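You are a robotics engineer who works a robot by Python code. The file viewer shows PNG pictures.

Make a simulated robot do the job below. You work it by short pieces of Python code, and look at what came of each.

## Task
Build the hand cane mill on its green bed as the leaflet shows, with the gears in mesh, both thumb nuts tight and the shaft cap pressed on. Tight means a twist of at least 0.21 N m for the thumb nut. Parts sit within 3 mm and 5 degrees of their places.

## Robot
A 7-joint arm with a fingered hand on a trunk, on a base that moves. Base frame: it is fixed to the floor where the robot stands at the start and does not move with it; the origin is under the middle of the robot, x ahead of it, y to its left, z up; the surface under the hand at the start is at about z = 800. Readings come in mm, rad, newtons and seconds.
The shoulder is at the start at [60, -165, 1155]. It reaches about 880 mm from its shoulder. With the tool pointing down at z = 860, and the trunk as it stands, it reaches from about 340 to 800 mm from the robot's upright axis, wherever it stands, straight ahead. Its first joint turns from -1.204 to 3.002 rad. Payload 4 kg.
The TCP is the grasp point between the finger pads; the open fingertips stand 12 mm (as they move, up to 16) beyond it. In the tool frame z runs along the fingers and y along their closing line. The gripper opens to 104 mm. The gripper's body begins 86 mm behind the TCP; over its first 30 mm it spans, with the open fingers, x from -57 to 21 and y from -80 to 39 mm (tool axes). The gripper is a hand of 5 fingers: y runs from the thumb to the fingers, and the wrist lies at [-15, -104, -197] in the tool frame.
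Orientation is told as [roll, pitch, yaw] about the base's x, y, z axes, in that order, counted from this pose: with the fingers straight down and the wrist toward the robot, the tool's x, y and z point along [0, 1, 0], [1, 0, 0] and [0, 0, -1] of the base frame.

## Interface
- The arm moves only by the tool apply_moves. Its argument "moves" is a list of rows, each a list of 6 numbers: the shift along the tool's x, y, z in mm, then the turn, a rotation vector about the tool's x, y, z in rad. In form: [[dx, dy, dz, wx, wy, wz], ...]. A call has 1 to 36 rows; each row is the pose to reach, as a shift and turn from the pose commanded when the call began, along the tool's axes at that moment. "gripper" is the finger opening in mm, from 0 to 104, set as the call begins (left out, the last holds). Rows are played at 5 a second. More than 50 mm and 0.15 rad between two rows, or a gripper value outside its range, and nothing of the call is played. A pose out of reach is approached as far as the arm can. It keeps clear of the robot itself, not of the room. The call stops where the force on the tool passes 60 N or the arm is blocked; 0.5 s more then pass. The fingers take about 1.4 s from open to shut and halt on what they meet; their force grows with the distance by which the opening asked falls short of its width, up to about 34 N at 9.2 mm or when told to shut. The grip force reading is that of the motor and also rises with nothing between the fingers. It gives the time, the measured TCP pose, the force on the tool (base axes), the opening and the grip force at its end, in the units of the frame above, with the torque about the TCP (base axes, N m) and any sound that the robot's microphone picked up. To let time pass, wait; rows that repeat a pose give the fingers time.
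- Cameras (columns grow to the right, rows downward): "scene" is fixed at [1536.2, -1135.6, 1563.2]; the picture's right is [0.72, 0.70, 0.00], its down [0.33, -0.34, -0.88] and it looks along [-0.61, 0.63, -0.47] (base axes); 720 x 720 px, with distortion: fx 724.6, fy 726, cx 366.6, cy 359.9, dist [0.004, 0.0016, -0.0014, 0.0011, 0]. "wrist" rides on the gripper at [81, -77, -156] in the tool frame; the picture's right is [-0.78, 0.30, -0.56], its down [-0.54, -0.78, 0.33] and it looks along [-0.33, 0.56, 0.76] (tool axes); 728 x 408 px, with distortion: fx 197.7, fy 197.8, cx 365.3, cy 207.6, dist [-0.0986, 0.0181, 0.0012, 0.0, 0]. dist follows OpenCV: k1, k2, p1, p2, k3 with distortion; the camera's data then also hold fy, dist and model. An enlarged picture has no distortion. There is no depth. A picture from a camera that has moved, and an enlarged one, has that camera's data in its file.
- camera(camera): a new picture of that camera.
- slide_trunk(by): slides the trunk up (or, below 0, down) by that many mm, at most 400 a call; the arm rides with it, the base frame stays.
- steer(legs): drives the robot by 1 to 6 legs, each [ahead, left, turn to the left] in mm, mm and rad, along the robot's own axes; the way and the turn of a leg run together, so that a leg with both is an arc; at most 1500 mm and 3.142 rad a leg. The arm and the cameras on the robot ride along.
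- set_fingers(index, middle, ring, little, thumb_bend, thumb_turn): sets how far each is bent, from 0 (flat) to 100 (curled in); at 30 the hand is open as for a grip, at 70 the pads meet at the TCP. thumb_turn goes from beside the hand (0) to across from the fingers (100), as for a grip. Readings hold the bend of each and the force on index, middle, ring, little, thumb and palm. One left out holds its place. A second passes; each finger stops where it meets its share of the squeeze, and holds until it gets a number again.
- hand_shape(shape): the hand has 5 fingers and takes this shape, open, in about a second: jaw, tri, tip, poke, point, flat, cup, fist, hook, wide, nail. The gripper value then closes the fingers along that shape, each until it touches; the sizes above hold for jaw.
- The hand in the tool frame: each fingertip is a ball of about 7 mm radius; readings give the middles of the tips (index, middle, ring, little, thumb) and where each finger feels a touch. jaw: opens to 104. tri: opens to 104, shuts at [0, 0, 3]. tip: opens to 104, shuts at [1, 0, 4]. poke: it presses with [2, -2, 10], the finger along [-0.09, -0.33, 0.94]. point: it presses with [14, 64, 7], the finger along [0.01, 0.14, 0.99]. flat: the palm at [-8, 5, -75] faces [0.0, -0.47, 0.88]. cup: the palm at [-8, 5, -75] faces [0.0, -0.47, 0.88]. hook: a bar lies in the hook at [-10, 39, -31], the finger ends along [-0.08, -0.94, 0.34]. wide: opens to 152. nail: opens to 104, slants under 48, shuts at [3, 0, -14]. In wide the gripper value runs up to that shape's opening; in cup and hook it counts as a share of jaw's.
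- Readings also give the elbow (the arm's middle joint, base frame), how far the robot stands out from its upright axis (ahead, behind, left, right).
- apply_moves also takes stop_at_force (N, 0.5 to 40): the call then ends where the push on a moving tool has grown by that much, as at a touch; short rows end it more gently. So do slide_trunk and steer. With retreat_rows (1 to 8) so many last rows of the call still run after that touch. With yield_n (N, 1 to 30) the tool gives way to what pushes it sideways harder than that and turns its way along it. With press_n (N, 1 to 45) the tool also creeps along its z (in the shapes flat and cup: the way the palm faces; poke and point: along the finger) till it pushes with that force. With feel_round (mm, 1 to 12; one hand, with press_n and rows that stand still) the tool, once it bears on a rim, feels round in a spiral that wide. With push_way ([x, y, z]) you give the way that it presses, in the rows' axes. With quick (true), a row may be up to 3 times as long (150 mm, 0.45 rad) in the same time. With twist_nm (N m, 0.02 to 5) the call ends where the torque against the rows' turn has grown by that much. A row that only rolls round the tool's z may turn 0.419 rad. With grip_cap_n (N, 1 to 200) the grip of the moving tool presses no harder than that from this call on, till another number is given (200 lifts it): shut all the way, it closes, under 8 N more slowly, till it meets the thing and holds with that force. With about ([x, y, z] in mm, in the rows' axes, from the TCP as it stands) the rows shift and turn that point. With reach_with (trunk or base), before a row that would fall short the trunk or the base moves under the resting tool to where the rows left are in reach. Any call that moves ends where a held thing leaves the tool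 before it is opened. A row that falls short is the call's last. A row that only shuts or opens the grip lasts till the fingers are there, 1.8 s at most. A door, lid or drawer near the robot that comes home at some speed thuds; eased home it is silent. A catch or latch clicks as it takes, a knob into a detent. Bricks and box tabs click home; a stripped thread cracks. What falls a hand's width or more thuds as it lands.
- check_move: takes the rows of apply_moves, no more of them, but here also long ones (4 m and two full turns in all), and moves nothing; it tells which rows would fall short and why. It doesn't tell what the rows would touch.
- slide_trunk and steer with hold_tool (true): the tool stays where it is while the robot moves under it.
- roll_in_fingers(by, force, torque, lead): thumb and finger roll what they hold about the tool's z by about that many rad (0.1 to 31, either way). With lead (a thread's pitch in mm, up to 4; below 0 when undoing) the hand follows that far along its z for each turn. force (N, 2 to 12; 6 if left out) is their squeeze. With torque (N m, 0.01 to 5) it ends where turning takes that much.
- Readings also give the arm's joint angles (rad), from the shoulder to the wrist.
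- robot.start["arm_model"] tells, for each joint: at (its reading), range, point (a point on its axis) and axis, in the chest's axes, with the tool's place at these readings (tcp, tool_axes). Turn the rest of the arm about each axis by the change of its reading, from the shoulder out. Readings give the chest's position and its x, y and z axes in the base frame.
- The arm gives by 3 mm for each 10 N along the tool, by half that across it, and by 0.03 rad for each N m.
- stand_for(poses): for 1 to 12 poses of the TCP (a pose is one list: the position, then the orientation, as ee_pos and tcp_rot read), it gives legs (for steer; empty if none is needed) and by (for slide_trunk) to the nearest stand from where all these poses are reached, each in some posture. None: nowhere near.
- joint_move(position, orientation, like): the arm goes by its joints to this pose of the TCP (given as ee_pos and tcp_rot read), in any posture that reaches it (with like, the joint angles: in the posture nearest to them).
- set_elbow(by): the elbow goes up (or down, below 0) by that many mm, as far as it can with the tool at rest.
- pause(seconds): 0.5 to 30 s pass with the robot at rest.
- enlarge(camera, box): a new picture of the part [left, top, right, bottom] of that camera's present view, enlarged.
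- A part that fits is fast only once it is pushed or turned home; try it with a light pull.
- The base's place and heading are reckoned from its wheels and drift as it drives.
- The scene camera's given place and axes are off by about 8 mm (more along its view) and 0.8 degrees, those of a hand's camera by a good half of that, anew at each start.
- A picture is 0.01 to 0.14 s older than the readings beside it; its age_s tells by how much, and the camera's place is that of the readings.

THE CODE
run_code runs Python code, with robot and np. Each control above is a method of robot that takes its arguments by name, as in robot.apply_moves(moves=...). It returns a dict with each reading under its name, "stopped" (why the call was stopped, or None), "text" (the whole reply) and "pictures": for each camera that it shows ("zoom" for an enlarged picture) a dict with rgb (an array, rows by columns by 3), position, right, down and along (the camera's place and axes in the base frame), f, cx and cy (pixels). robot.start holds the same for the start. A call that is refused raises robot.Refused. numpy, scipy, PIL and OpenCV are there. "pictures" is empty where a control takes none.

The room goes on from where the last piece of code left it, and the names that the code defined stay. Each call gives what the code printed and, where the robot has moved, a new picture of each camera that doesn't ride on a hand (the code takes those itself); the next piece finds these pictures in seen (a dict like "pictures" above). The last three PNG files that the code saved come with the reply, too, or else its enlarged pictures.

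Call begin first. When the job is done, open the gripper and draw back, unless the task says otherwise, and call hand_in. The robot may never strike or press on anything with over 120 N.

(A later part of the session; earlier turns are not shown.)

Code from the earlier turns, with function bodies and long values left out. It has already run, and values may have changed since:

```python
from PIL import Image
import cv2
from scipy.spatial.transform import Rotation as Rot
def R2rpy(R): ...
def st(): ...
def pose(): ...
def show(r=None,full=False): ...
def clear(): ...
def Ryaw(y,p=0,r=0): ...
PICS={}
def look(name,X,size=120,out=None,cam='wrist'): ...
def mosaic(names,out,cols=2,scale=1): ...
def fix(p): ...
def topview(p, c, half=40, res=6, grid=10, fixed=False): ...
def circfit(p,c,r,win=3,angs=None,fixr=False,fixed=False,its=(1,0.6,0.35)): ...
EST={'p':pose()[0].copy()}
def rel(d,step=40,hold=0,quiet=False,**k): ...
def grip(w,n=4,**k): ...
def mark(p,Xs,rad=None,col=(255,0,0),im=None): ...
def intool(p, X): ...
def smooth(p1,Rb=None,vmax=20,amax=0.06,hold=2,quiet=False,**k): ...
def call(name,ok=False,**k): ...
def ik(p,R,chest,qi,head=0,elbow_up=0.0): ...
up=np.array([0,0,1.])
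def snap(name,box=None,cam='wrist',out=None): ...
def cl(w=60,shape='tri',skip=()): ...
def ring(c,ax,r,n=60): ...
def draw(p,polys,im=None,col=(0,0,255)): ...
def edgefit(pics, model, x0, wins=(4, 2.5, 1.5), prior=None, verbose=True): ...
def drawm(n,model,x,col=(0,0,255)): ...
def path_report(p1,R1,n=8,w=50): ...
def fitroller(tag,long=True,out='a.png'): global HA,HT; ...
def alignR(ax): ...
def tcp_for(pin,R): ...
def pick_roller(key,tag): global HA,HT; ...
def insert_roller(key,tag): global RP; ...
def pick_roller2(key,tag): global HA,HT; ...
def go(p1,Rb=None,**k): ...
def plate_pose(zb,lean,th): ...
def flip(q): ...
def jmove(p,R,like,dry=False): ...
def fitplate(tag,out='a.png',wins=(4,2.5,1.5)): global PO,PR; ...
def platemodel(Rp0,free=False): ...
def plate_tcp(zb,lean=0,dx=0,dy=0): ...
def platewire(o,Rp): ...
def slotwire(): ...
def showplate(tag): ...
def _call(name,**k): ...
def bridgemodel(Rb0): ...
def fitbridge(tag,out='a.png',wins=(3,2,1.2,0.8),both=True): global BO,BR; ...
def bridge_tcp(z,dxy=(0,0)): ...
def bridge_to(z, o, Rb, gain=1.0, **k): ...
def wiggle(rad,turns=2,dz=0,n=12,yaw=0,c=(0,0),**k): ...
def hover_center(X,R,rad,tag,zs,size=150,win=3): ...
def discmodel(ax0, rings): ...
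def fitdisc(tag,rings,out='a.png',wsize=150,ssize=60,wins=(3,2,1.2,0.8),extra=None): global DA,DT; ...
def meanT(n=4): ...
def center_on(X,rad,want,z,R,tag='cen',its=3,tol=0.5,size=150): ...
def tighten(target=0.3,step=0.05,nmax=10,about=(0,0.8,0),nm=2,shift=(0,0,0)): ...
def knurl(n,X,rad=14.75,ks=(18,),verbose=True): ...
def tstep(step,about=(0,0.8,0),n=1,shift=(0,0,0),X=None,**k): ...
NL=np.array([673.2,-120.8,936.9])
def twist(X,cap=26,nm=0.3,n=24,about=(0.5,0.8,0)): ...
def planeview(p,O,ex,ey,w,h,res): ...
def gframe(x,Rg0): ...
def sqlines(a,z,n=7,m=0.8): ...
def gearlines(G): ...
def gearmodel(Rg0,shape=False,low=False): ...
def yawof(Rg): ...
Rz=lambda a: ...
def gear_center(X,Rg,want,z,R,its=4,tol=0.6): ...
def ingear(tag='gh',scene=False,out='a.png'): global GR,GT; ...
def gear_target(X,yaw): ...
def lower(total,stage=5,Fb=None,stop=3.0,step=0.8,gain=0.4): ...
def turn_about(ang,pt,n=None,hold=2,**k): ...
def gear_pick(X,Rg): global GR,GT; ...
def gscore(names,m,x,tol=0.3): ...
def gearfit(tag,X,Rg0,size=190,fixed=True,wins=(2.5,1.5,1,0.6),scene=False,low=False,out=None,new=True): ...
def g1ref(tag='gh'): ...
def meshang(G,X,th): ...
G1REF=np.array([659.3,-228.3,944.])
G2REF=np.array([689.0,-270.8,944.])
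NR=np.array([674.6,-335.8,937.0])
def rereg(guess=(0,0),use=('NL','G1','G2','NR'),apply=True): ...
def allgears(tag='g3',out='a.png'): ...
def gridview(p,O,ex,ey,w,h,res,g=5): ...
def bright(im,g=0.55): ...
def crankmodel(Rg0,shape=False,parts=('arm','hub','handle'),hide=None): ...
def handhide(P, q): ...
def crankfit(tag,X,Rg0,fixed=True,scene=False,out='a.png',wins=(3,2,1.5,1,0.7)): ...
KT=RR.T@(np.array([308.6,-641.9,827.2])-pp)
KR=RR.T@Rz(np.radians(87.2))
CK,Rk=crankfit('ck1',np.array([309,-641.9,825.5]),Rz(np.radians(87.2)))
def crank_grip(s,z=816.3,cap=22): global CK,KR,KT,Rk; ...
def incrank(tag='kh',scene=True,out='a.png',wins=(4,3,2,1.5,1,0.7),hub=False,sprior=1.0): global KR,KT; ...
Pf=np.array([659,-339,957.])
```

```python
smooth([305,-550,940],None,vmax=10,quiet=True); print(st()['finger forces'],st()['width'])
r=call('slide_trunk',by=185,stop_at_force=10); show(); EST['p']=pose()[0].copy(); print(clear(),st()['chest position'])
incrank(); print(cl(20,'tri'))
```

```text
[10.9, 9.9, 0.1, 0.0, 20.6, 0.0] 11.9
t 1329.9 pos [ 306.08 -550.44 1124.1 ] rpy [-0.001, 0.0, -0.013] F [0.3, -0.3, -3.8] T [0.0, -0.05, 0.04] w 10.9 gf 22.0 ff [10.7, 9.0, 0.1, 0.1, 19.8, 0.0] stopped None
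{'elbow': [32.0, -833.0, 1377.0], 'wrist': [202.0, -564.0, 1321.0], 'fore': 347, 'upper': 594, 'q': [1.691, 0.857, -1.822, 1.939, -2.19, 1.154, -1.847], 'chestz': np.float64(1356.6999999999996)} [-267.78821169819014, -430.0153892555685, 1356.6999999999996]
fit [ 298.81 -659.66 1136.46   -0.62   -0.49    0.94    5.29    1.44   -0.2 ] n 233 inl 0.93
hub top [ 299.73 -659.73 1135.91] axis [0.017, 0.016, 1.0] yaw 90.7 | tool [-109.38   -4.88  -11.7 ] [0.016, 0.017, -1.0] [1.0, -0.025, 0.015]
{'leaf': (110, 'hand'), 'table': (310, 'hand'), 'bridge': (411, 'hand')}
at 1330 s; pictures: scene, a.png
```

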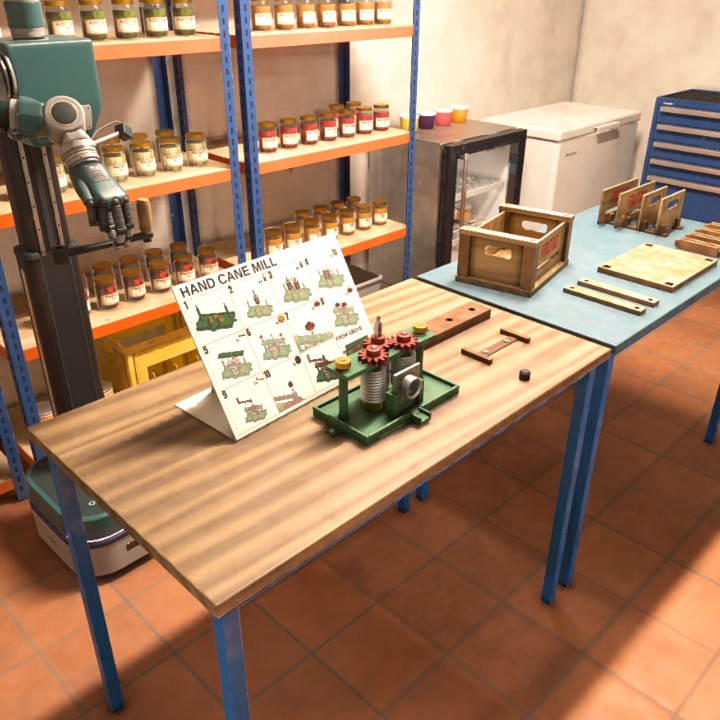

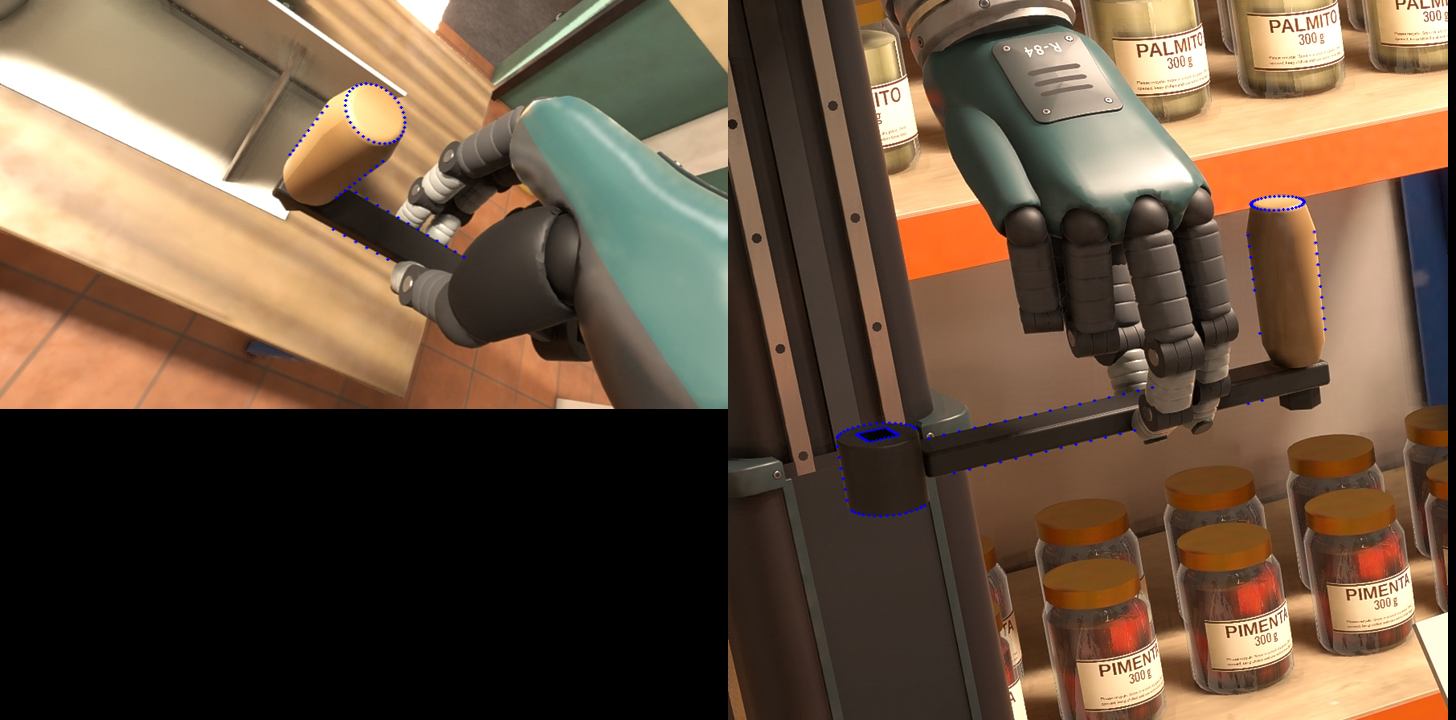

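```python
r=call('steer',legs=[[432,183,0]],stop_at_force=10); show(); print(r['robot x, y, heading'], r['chest position']); EST['p']=pose()[0].copy()
p=snap('w7'); im=mark(p,[NL,NR],14.75,im=mark(p,[G1REF,G2REF],13.7)); Image.fromarray(im).save('b.png')
p1=look('rrNR',NR,60); p2=look('rrNL',NL,60)
mosaic([mark(p1,[NR],14.75),mark(p2,[NL],14.75)],'a.png')
```

```text
t 1339.8 pos [ 734.19 -365.94 1124.7 ] rpy [-0.002, -0.001, -0.018] F [1.1, -0.1, -3.0] T [-0.03, 0.01, 0.01] w 10.2 gf 21.6 ff [11.1, 9.4, 0.0, 0.0, 20.5, 0.0] stopped None
[152.9, -241.1, -0.005] [161.4890536691813, -243.6905131957382, 1357.5999999999995]
at 1340 s; pictures: scene, b.png, a.png
```

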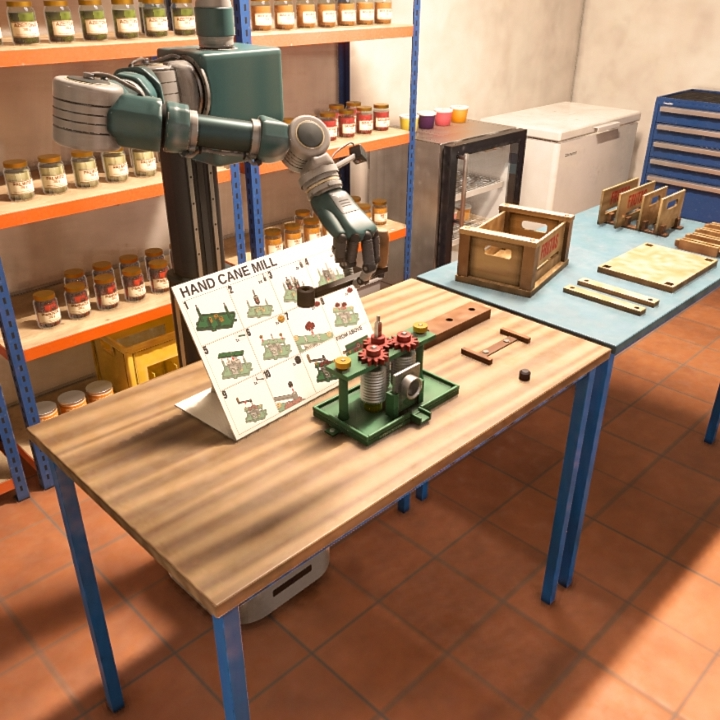

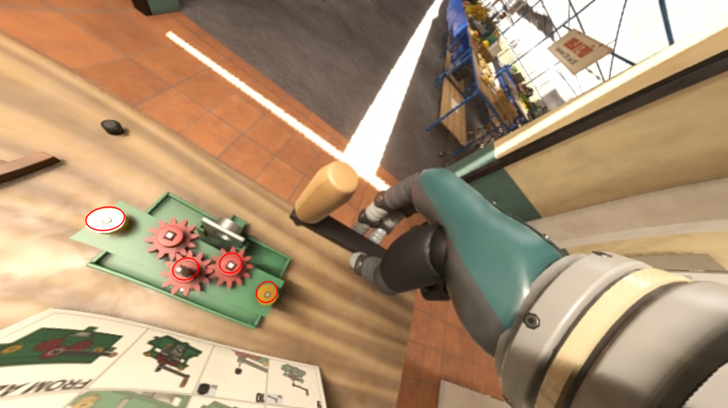

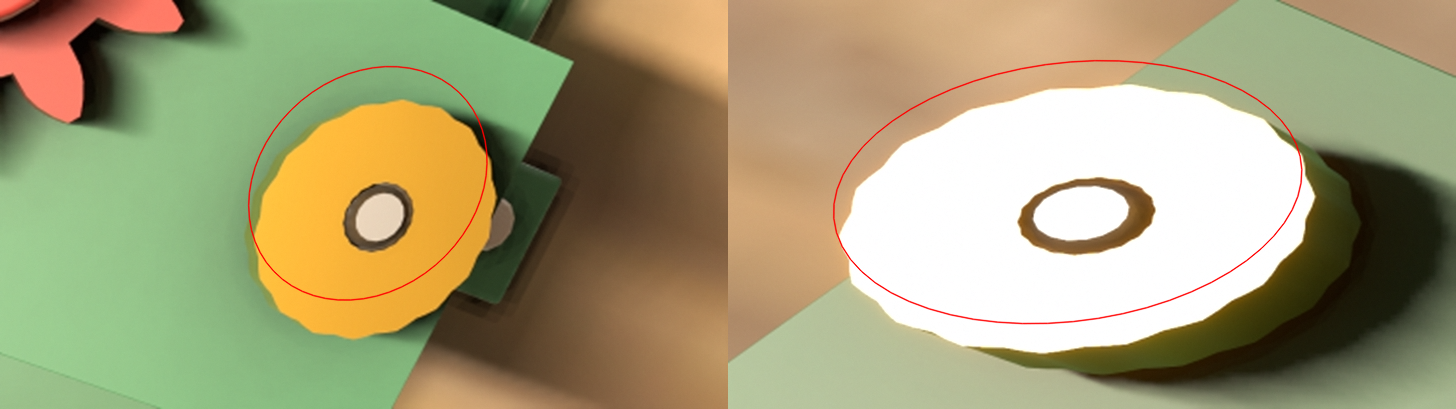

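```python
rereg((-3,-2.5))
incrank(out='b.png')
def crank_target(X,yaw):
    R=Rz(yaw)@KR.T; return np.array(X)-R@KT, R
pT,RT=crank_target([659.0,-228.2,1060],-np.pi/2+0.005); print(pT,R2rpy(RT))
pp,RR=pose()
w=Rot.from_matrix(RT@RR.T).as_rotvec(); print(w)
def yawpath(p1,ang,n=32):
    pp,RR=pose(); s=(1-np.cos(np.pi*np.arange(1,n+1)/n))/2; d=RR.T@(np.array(p1)-EST['p']); wv=RR.T@np.array([0,0,ang])
    return [list(np.r_[d*k,wv*k]) for k in s]
rows=yawpath([690,-340,1075],-np.pi/2); print(robot.check_move(moves=rows)['text'])
rows=yawpath(pT,-np.pi); print(robot.check_move(moves=rows+[list(np.array(rows[-1])+[0,0,90,0,0,0])])['text'])
```

```text
NL [-1.94 -2.44  0.  ] 14.8 1.0
fit [ 655.84 -231.42  945.25   -0.01   -0.02   -1.18] n 225 inl 0.96
  score 5.86
G1 [-3.48 -2.92  0.  ] -0.1 5.86
fit [ 685.26 -274.12  945.02   -0.01    0.01   -0.75] n 226 inl 1.0
  score 6.0
G2 [-3.67 -3.29  0.  ] -3.4 6.0
NR [-3.71 -3.25  0.  ] 14.82 1.0
reg theta 0.0087 shift at centre [3.2  2.98] rms 0.30285413361658314
fit [ 736.17 -470.94 1135.96   -0.35   -1.44    0.74    2.19   -0.25    0.22] n 210 inl 0.96
hub top [ 736.9  -471.13 1134.4 ] axis [0.013, 0.003, 1.0] yaw 91.3 | tool [-108.75   -0.49   -9.49] [0.001, 0.014, -1.0] [0.999, -0.033, 0.001]
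[ 655.39 -336.9  1050.65] [ 0.   -0.01  3.11]
[0.02 0.   3.12]
every row is in reach
fingertips at the last pose, as now bent (base frame): [[690.0, -368.0, 1070.0], [670.0, -368.0, 1071.0], [656.0, -351.0, 1141.0], [644.0, -350.0, 1146.0], [681.0, -341.0, 1071.0]]
every row is in reach
fingertips at the last pose, as now bent (base frame): [[635.0, -362.0, 956.0], [634.0, -342.0, 956.0], [651.0, -328.0, 1026.0], [652.0, -316.0, 1031.0], [661.0, -353.0, 957.0]]
at 1340 s; pictures: scene, a.png, b.png
```

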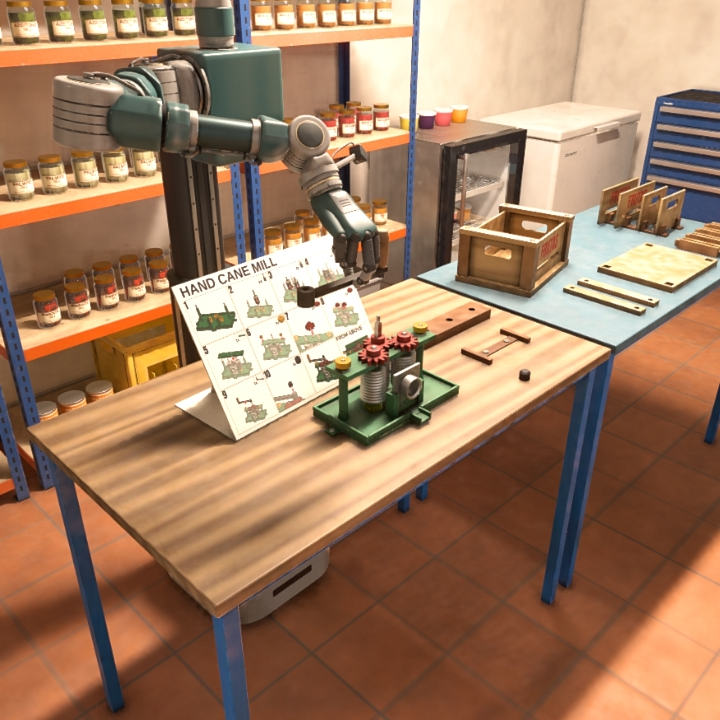

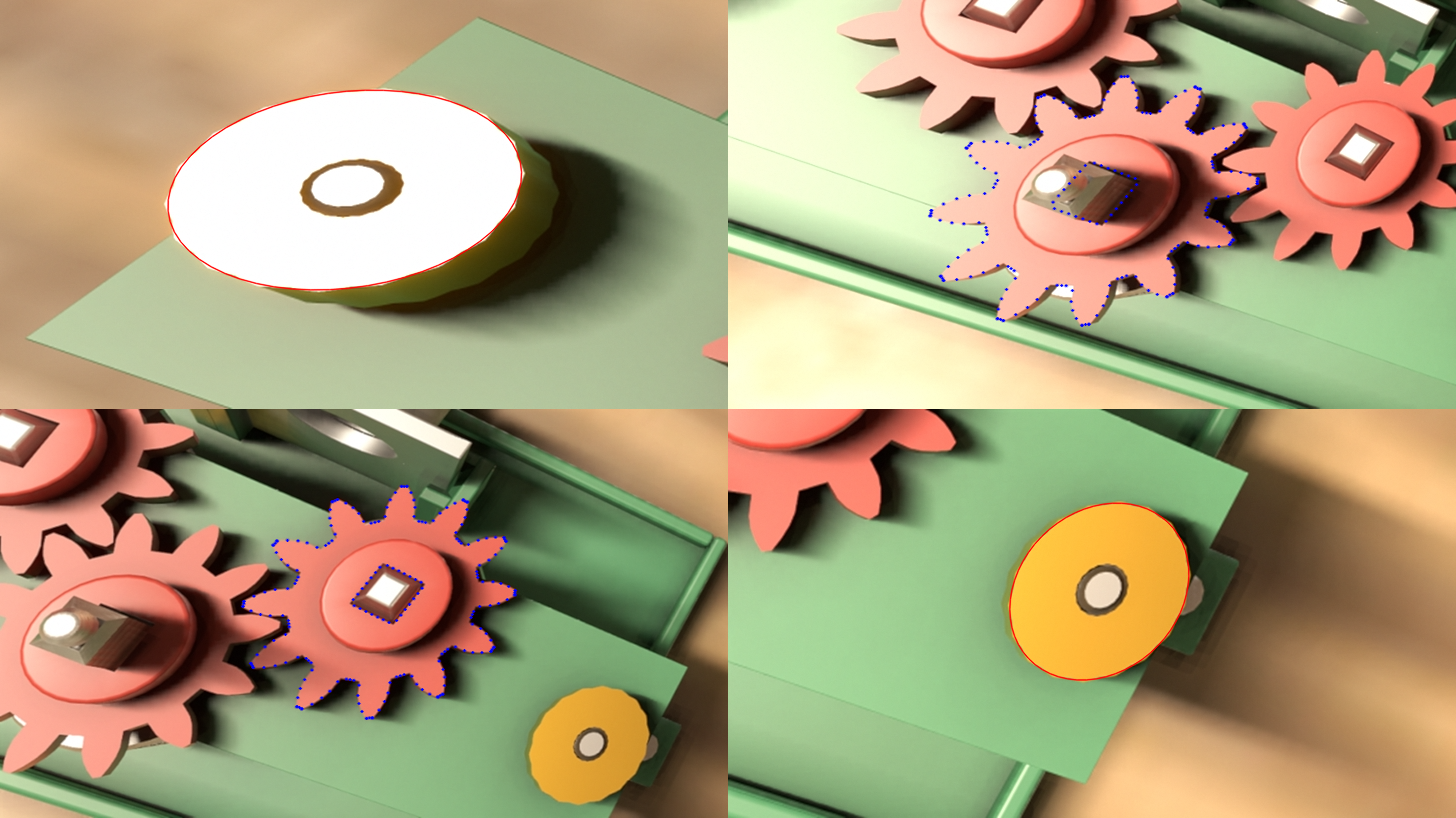

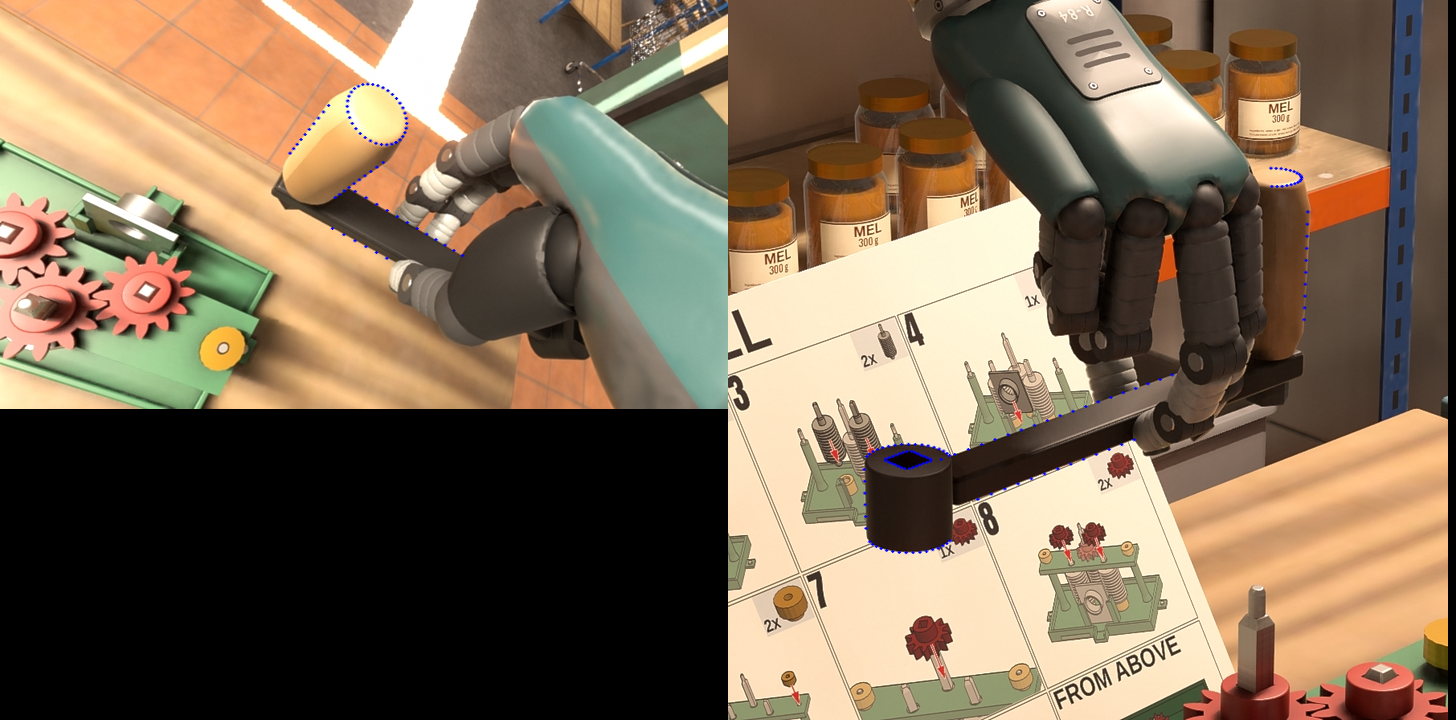

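```python
p=look('tip',[659,-228,975],36); c,r_,q=circfit(p,[659,-228.3,989],2.4,1.2); print(c,r_,q)
Image.fromarray(topview(p,[659,-228.3,971.5],12,24,2)).save('b.png')
rows=yawpath([690,-340,1080],-np.pi/2); r=call('apply_moves',moves=rows+[rows[-1]]*2); show(); print(clear())
rows=yawpath([657,-337,1055],-np.pi/2-0.02); r=call('apply_moves',moves=rows+[rows[-1]]*2); show(); print(clear())
o,Rg=incrank(hub=True)
```

```text
[ 658.79 -228.1   989.  ] 2.2696296929527873 1.0
t 1346.6 pos [ 689.63 -342.03 1078.8 ] rpy [-0.008, -0.001, -1.578] F [0.2, -1.2, -2.5] T [0.0, -0.01, 0.02] w 10.3 gf 22.1 ff [11.3, 9.3, 0.0, 0.1, 20.4, 0.0] stopped None
{'elbow': [543.0, -520.0, 1348.0], 'wrist': [677.0, -238.0, 1276.0], 'fore': 312, 'upper': 299, 'q': [1.477, 0.424, -1.742, 1.595, -1.89, 1.976, -0.379], 'chestz': np.float64(1378.6999999999996)}
t 1353.5 pos [ 655.22 -338.2  1055.1 ] rpy [-0.009, 0.004, 3.114] F [-0.4, 0.1, -2.9] T [-0.01, -0.01, 0.01] w 10.4 gf 22.2 ff [11.0, 10.1, 0.0, 0.0, 20.9, 0.0] stopped None
{'elbow': [531.0, -543.0, 1328.0], 'wrist': [759.0, -328.0, 1253.0], 'fore': 291, 'upper': 284, 'q': [1.41, 0.492, -1.691, 1.286, -1.169, 1.766, 0.85], 'chestz': np.float64(1379.4999999999995)}
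fit [ 650.43 -224.41 1063.14    0.43    1.87   -2.29    5.39   -6.8     1.78] n 308 inl 0.96
hub top [ 652.81 -224.71 1065.22] axis [-0.022, -0.028, 0.999] yaw -91.0 | tool [-113.47    5.47   -9.12] [0.02, 0.017, -1.0] [1.0, -0.01, 0.02]
at 1354 s; pictures: scene, b.png, a.png
```

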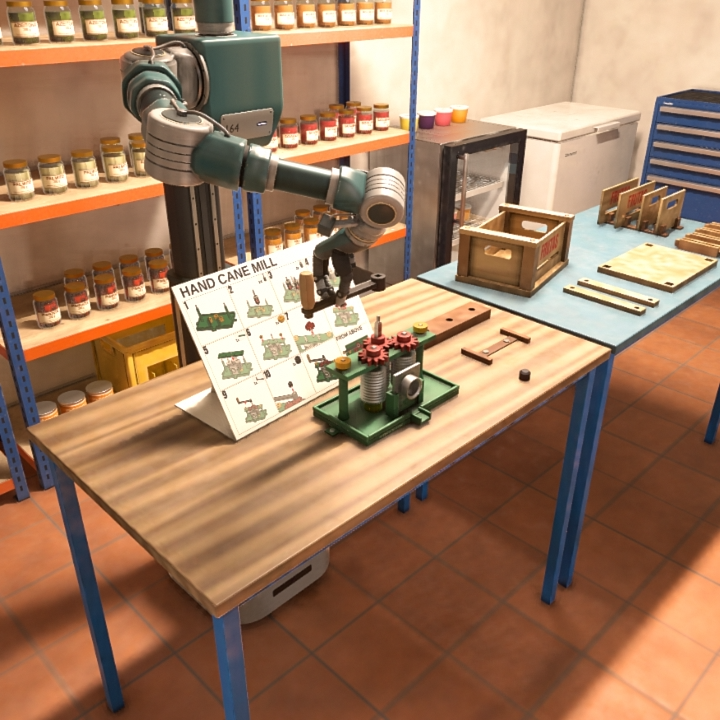

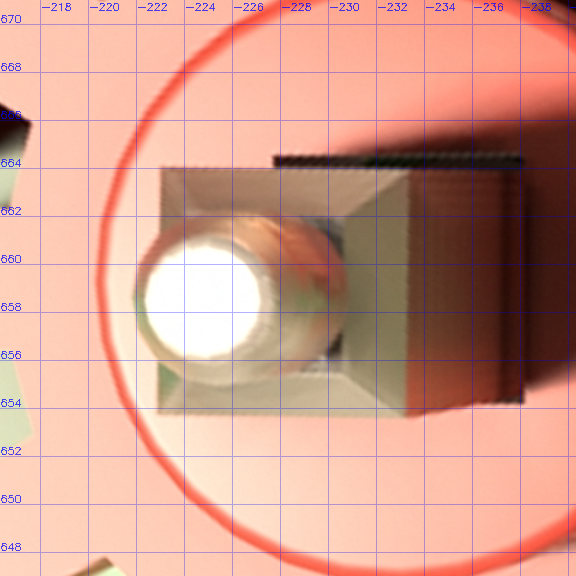

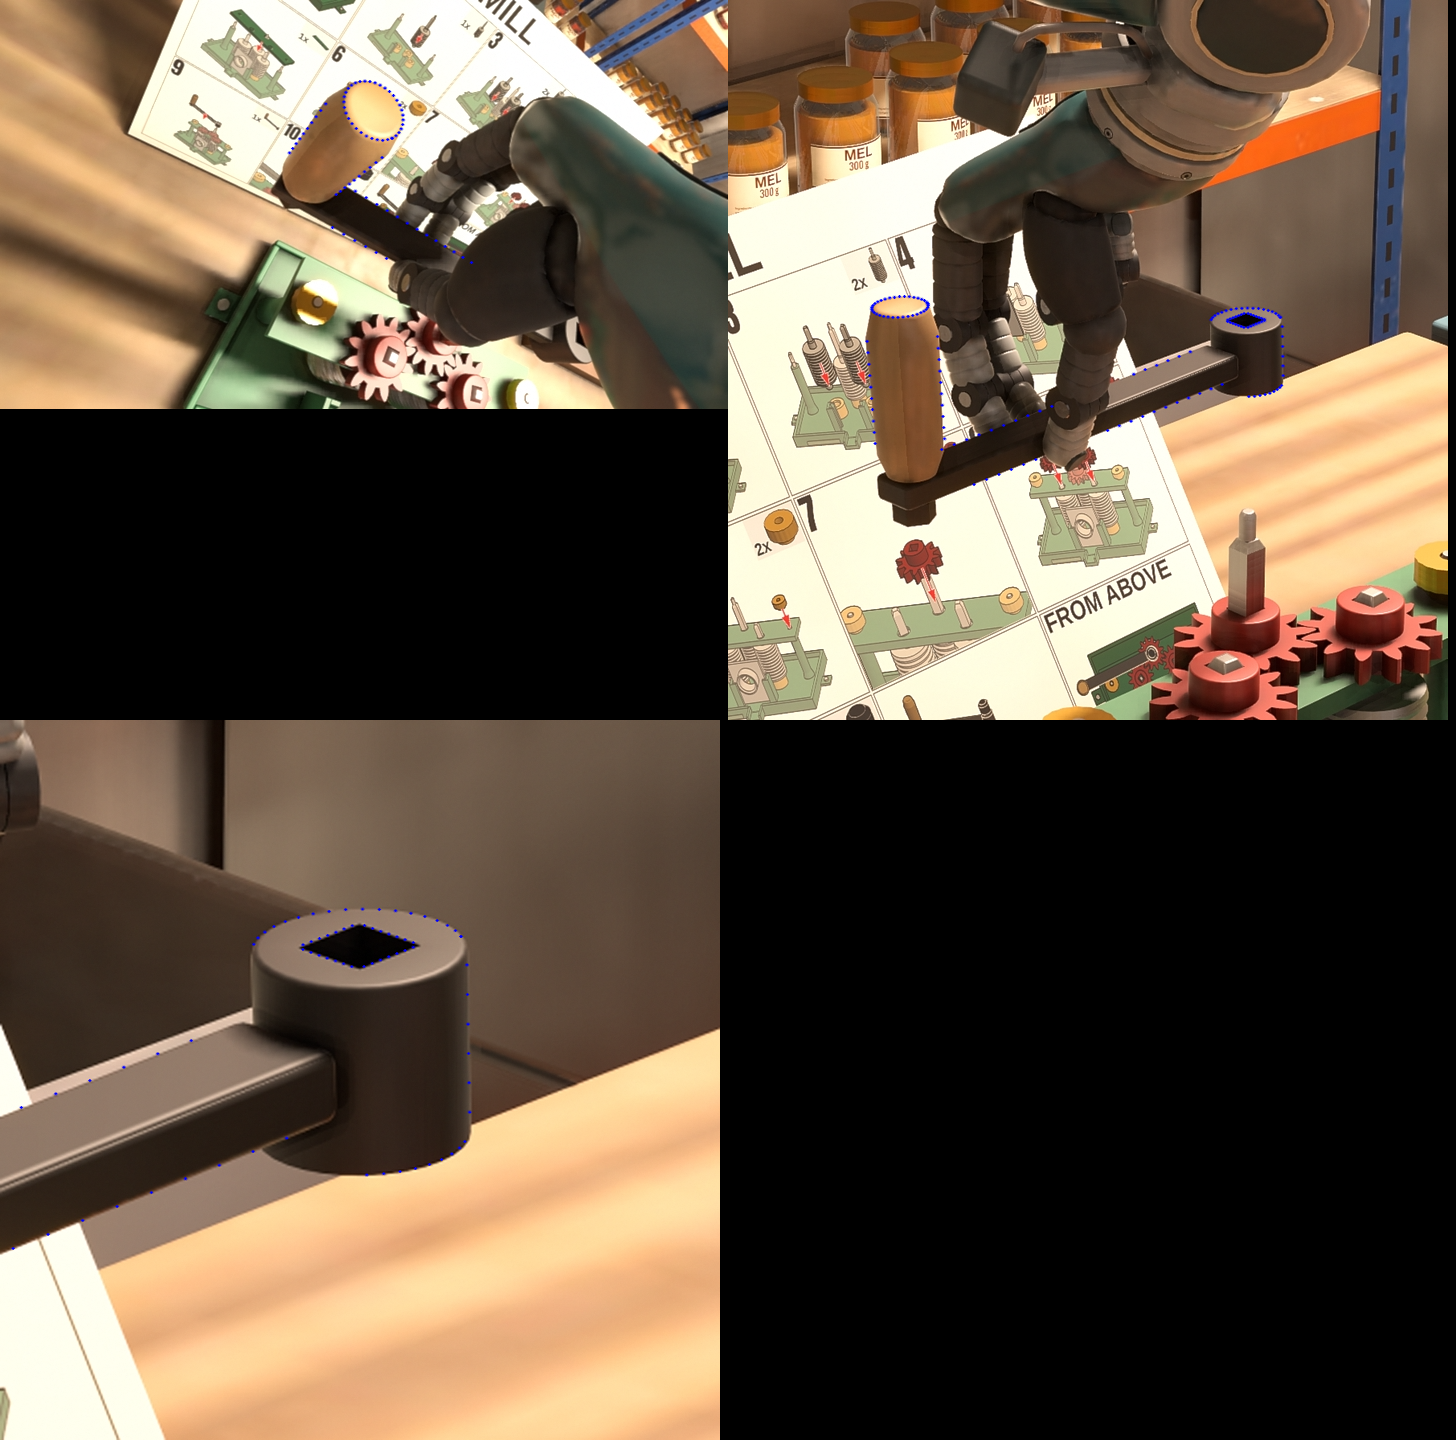

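```python
def incrank(tag='kh',out='a.png',wins=(3,2,1.5,1,0.7),X0=None):
    global KT,KR
    pp,RR=pose(); X=pp+RR@KT if X0 is None else X0; Rg0=RR@KR
    look(tag,pp+RR@np.array([35,0,-15]),340); look(tag+'s',X+Rg0@np.array([85,0,10]),150,cam='scene'); look(tag+'h',X-[0,0,25],50,cam='scene'); names=[tag,tag+'s',tag+'h']
    look(tag+'w',X-[0,0,20],70)
    m0=crankmodel(Rg0,hide=handhide); g=Rg0@np.array([108,0,-13.])
    v=X-fix(PICS[tag+'s'])['position']; v/=np.linalg.norm(v); e1=np.cross(v,up); e1/=np.linalg.norm(e1); e2=np.cross(v,e1)
    def m(x,q):
        Rg=gframe(x,Rg0); o=x[:3]+g-Rg@np.array([108,0,-13.])+((x[6]*e1+x[7]*e2) if q['cam']!='wrist' else 0)
        return m0(np.r_[o,x[3:6]],q)
    x=edgefit(names,m,np.r_[X,0,0,0,0,0],wins=wins,prior=[2,2,2,3,3,5,0.3,0.3])
    Rg=gframe(x,Rg0); o=x[:3]+g-Rg@np.array([108,0,-13.]); os_=o+x[6]*e1+x[7]*e2
    mm=crankmodel(Rg); ims=[drawm(tag,m,x),draw(PICS[tag+'w'],TIPL(),drawm(tag+'w',mm,np.r_[o,0,0,0]),(255,0,0)),cv2.resize(drawm(tag+'s',m,x),(408,408)),cv2.resize(draw(PICS[tag+'h'],TIPL(),drawm(tag+'h',m,x),(255,0,0)),(408,408))]
    mosaic(ims,out,cols=2)
    KT=RR.T@(o-pp); KR=RR.T@Rg
    print('hub top wrist',o,'scene',os_,'axis',Rg[:,2].round(3).tolist(),'yaw',round(np.degrees(yawof(Rg)),1),'| tool',KT,KR[:,2].round(3).tolist(),KR[:,0].round(3).tolist())
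    return o,os_,Rg
TIP=np.array([658.85,-228.2,989.])
TIPL=lambda:[ring(TIP,up,2.3),ring(TIP-[0,0,12],up,3.5),np.array([TIP+[0,0,45],TIP-[0,0,45]])]
KT=np.array([-108.75,-0.5,-10.5]); o,os_,Rg=incrank()
```

```text
fit [ 658.08 -231.64 1067.26   -0.11   -0.16    0.65    1.4    -1.27] n 306 inl 0.94
hub top wrist [ 657.4  -231.61 1067.07] scene [ 658.09 -230.3  1068.25] axis [-0.021, -0.027, 0.999] yaw -90.6 | tool [-106.72    0.69  -11.01] [0.018, 0.016, -1.0] [1.0, -0.016, 0.018]
at 1354 s; pictures: a.png
```

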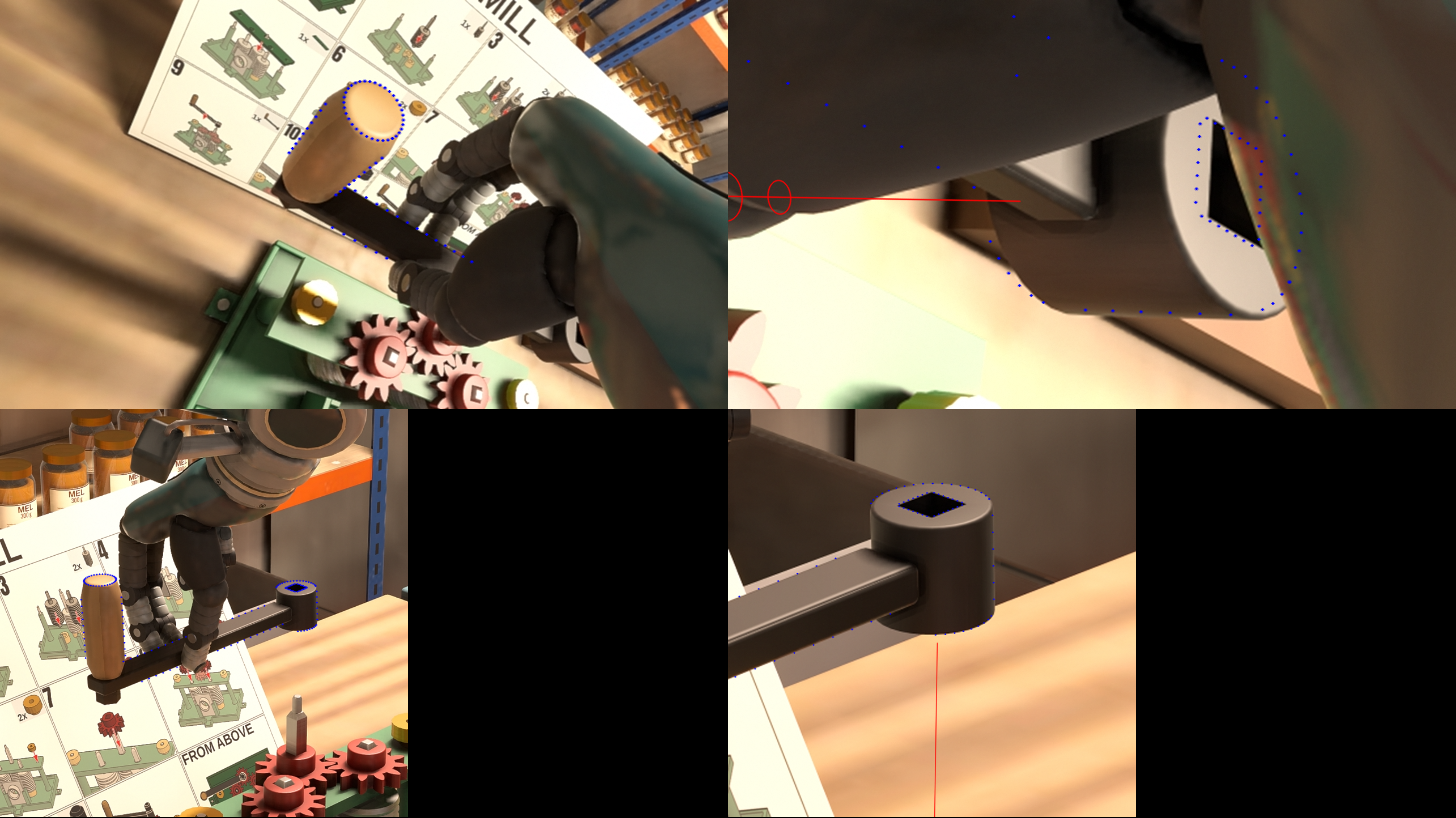

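```python
KT=np.array([-108.4,0.3,-12.0])
pT,RT=crank_target([658.85,-228.2,1021],-np.pi/2); print(pT,R2rpy(RT))
go(pT,RT,step=4,stop_at_force=3)
o,os_,Rg=incrank(); print(clear())
```

```text
[ 657.21 -336.79 1011.  ] [ 0.02 -0.02  3.13]
t 1356.6 pos [ 658.5  -337.11 1010.5 ] rpy [0.021, -0.018, 3.12] F [0.6, -0.1, -3.7] T [-0.03, 0.01, 0.02] w 10.4 gf 22.2 ff [11.0, 9.9, 0.0, 0.0, 21.0, 0.1] stopped None
  err 1.42 0.0058 fore 269 elbow [535.0, -522.0, 1304.0] q [1.346, 0.428, -1.726, 1.175, -1.211, 1.747, 0.794] chest 1379.4999999999995
fit [ 659.72 -230.66 1020.5    -0.26   -0.18    0.27    1.21   -0.97] n 299 inl 0.94
hub top wrist [ 659.46 -230.64 1020.31] scene [ 660.07 -229.53 1021.2 ] axis [0.004, 0.004, 1.0] yaw -90.1 | tool [-106.24    1.49  -12.02] [0.017, 0.014, -1.0] [1.0, -0.019, 0.016]
{'elbow': [535.0, -522.0, 1304.0], 'wrist': [766.0, -320.0, 1205.0], 'fore': 269, 'upper': 265, 'q': [1.346, 0.428, -1.726, 1.175, -1.211, 1.747, 0.794], 'chestz': np.float64(1379.4999999999995)}
at 1357 s; pictures: scene, a.png
```

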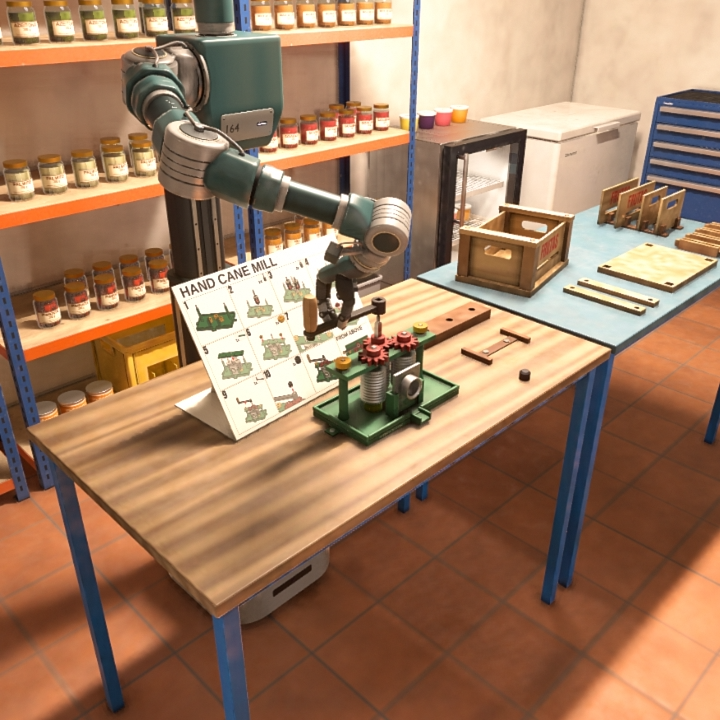

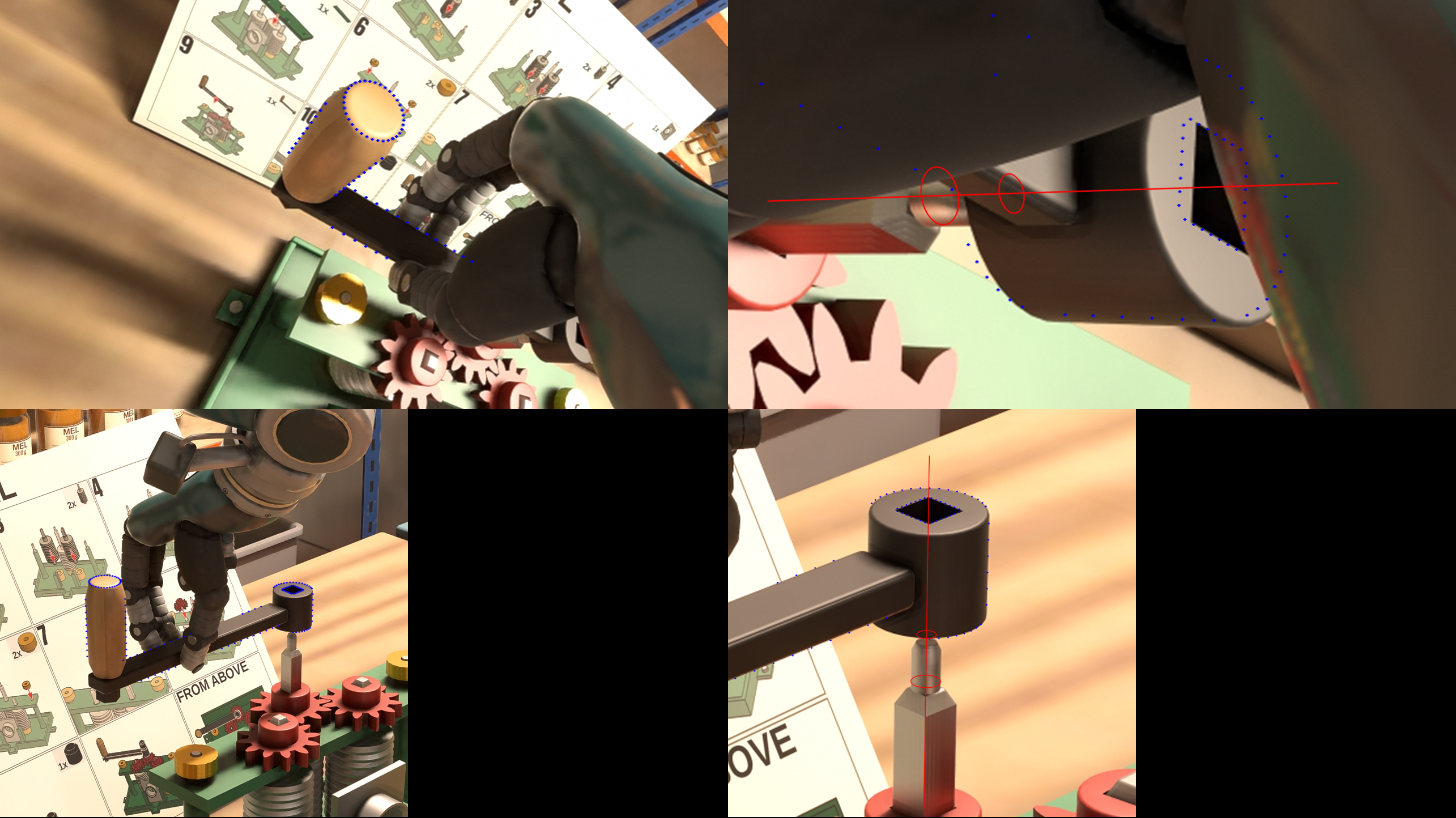

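```python
Tb,Fb=meanT(4); print(Tb,Fb)
for i in range(5):
    r=rel([0,0,-5],step=1,stop_at_force=2,quiet=True); T,F=meanT(2); print(pose()[0],(F-Fb).round(2),(T-Tb).round(3).tolist(),bool(r['stopped']))
    if abs((T-Tb)[0])>0.07 or (F-Fb)[2]>0.8: break
o,os_,Rg=incrank()
```

```text
[0.01 0.01 0.01] [-0.03  0.09 -3.48]
[ 657.72 -337.93 1005.6 ] [0.03 0.15 0.19] [0.008, 0.008, -0.035] False
[ 658.   -337.33 1001.7 ] [-0.23  0.05  0.09] [0.003, 0.012, -0.01] False
[ 658.49 -336.81  995.8 ] [-0.   -0.19  0.32] [0.023, 0.018, -0.01] False
[ 658.29 -336.92  992.  ] [ 0.29 -0.05  0.01] [-0.022, 0.012, 0.015] False
[ 657.29 -336.74  986.9 ] [ 0.28 -0.01  0.06] [0.022, 0.003, -0.01] False
fit [ 658.15 -230.68  995.07    0.72    1.41   -0.89    0.84   -1.17] n 303 inl 0.95
hub top wrist [ 659.02 -230.88  996.59] scene [ 659.3  -229.95  997.66] axis [-0.003, -0.01, 1.0] yaw -90.5 | tool [-105.65    0.5   -11.91] [0.031, 0.021, -0.999] [0.999, -0.01, 0.031]
at 1370 s; pictures: scene, a.png
```

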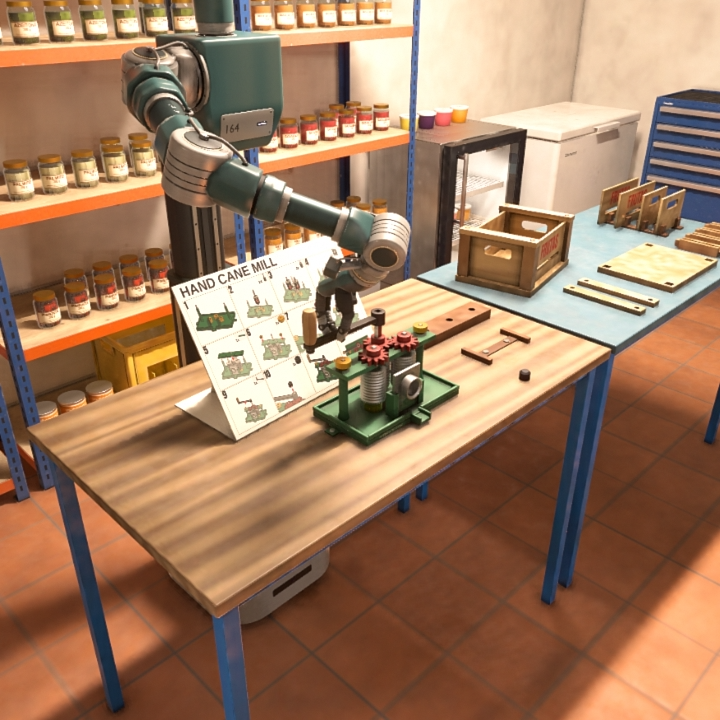

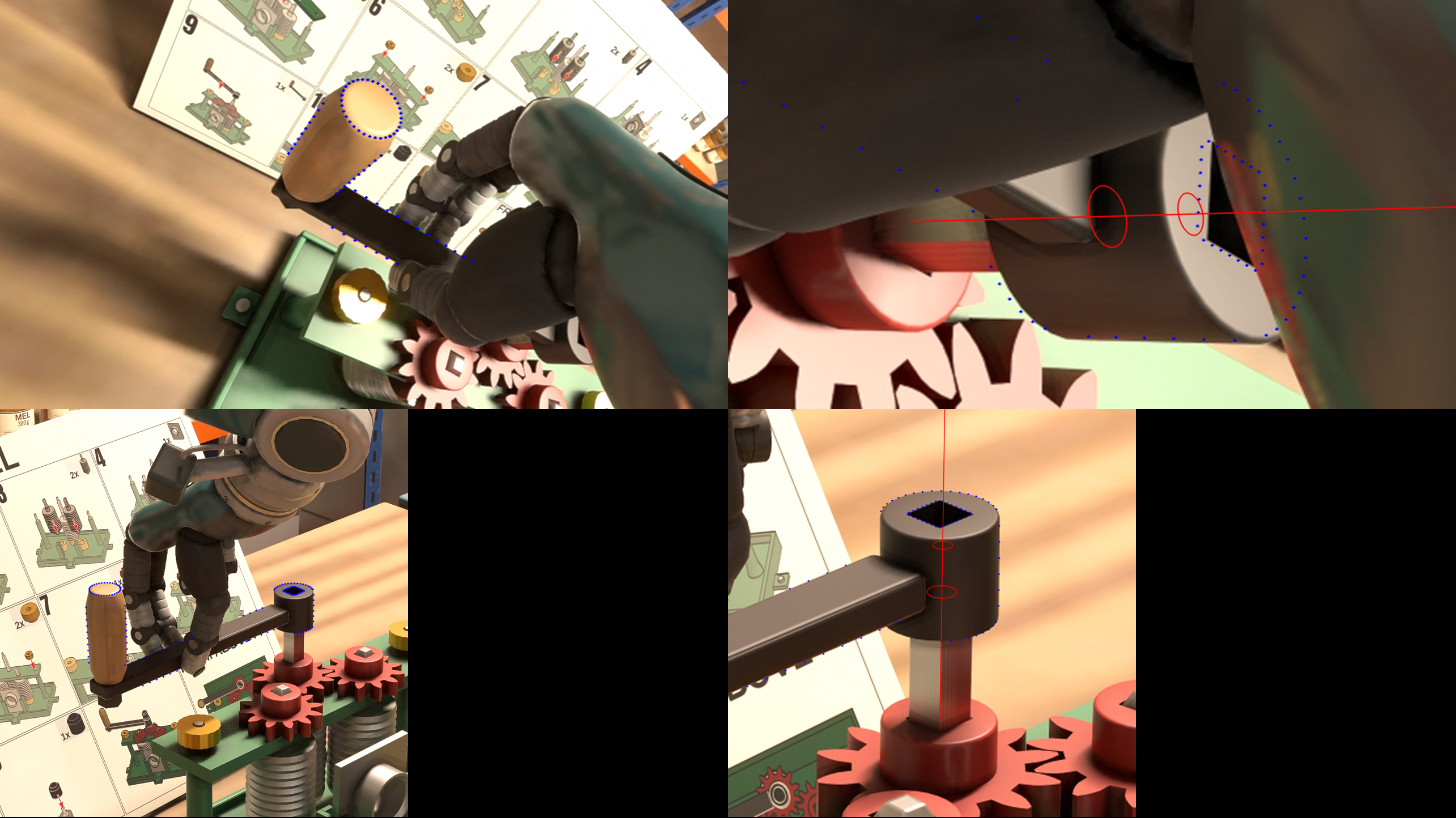

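```python
for i in range(7):
    r=rel([0.1,0.1,-4],step=0.8,stop_at_force=2.5,quiet=True); T,F=meanT(2); print(pose()[0],(F-Fb).round(2),(T-Tb).round(3).tolist(),bool(r['stopped']))
    if abs((T-Tb)[0])>0.07 or (F-Fb)[2]>0.8: break
o,os_,Rg=incrank()
```

```text
[ 657.8  -337.33  982.4 ] [ 0.06 -0.01  0.52] [0.032, 0.003, 0.005] False
[ 658.4  -337.42  977.1 ] [-0.21  0.07  0.28] [0.012, -0.032, 0.0] False
[ 657.82 -338.03  973.7 ] [0.13 0.48 0.29] [0.053, -0.012, 0.005] False
[ 658.38 -336.32  970.  ] [-0.16 -0.05  0.08] [0.008, 0.008, -0.005] False
[ 657.32 -338.04  965.1 ] [-0.03  0.12  0.16] [-0.028, 0.003, 0.005] False
[ 657.98 -336.53  960.2 ] [ 0.12  0.16 -0.02] [-0.012, 0.028, 0.015] False
[ 658.85 -335.2   958.2 ] [-0.33 -1.6   0.8 ] [0.022, 0.022, 0.025] False
fit [ 661.02 -230.37  969.78   -1.86   -0.46    0.41    0.12   -0.35] n 261 inl 0.73
hub top wrist [ 660.82 -230.31  969.29] scene [ 660.8  -230.12  969.6 ] axis [0.016, -0.005, 1.0] yaw -90.3 | tool [-104.66    0.27  -13.29] [0.026, 0.002, -1.0] [1.0, -0.014, 0.026]
at 1387 s; pictures: scene, a.png
```

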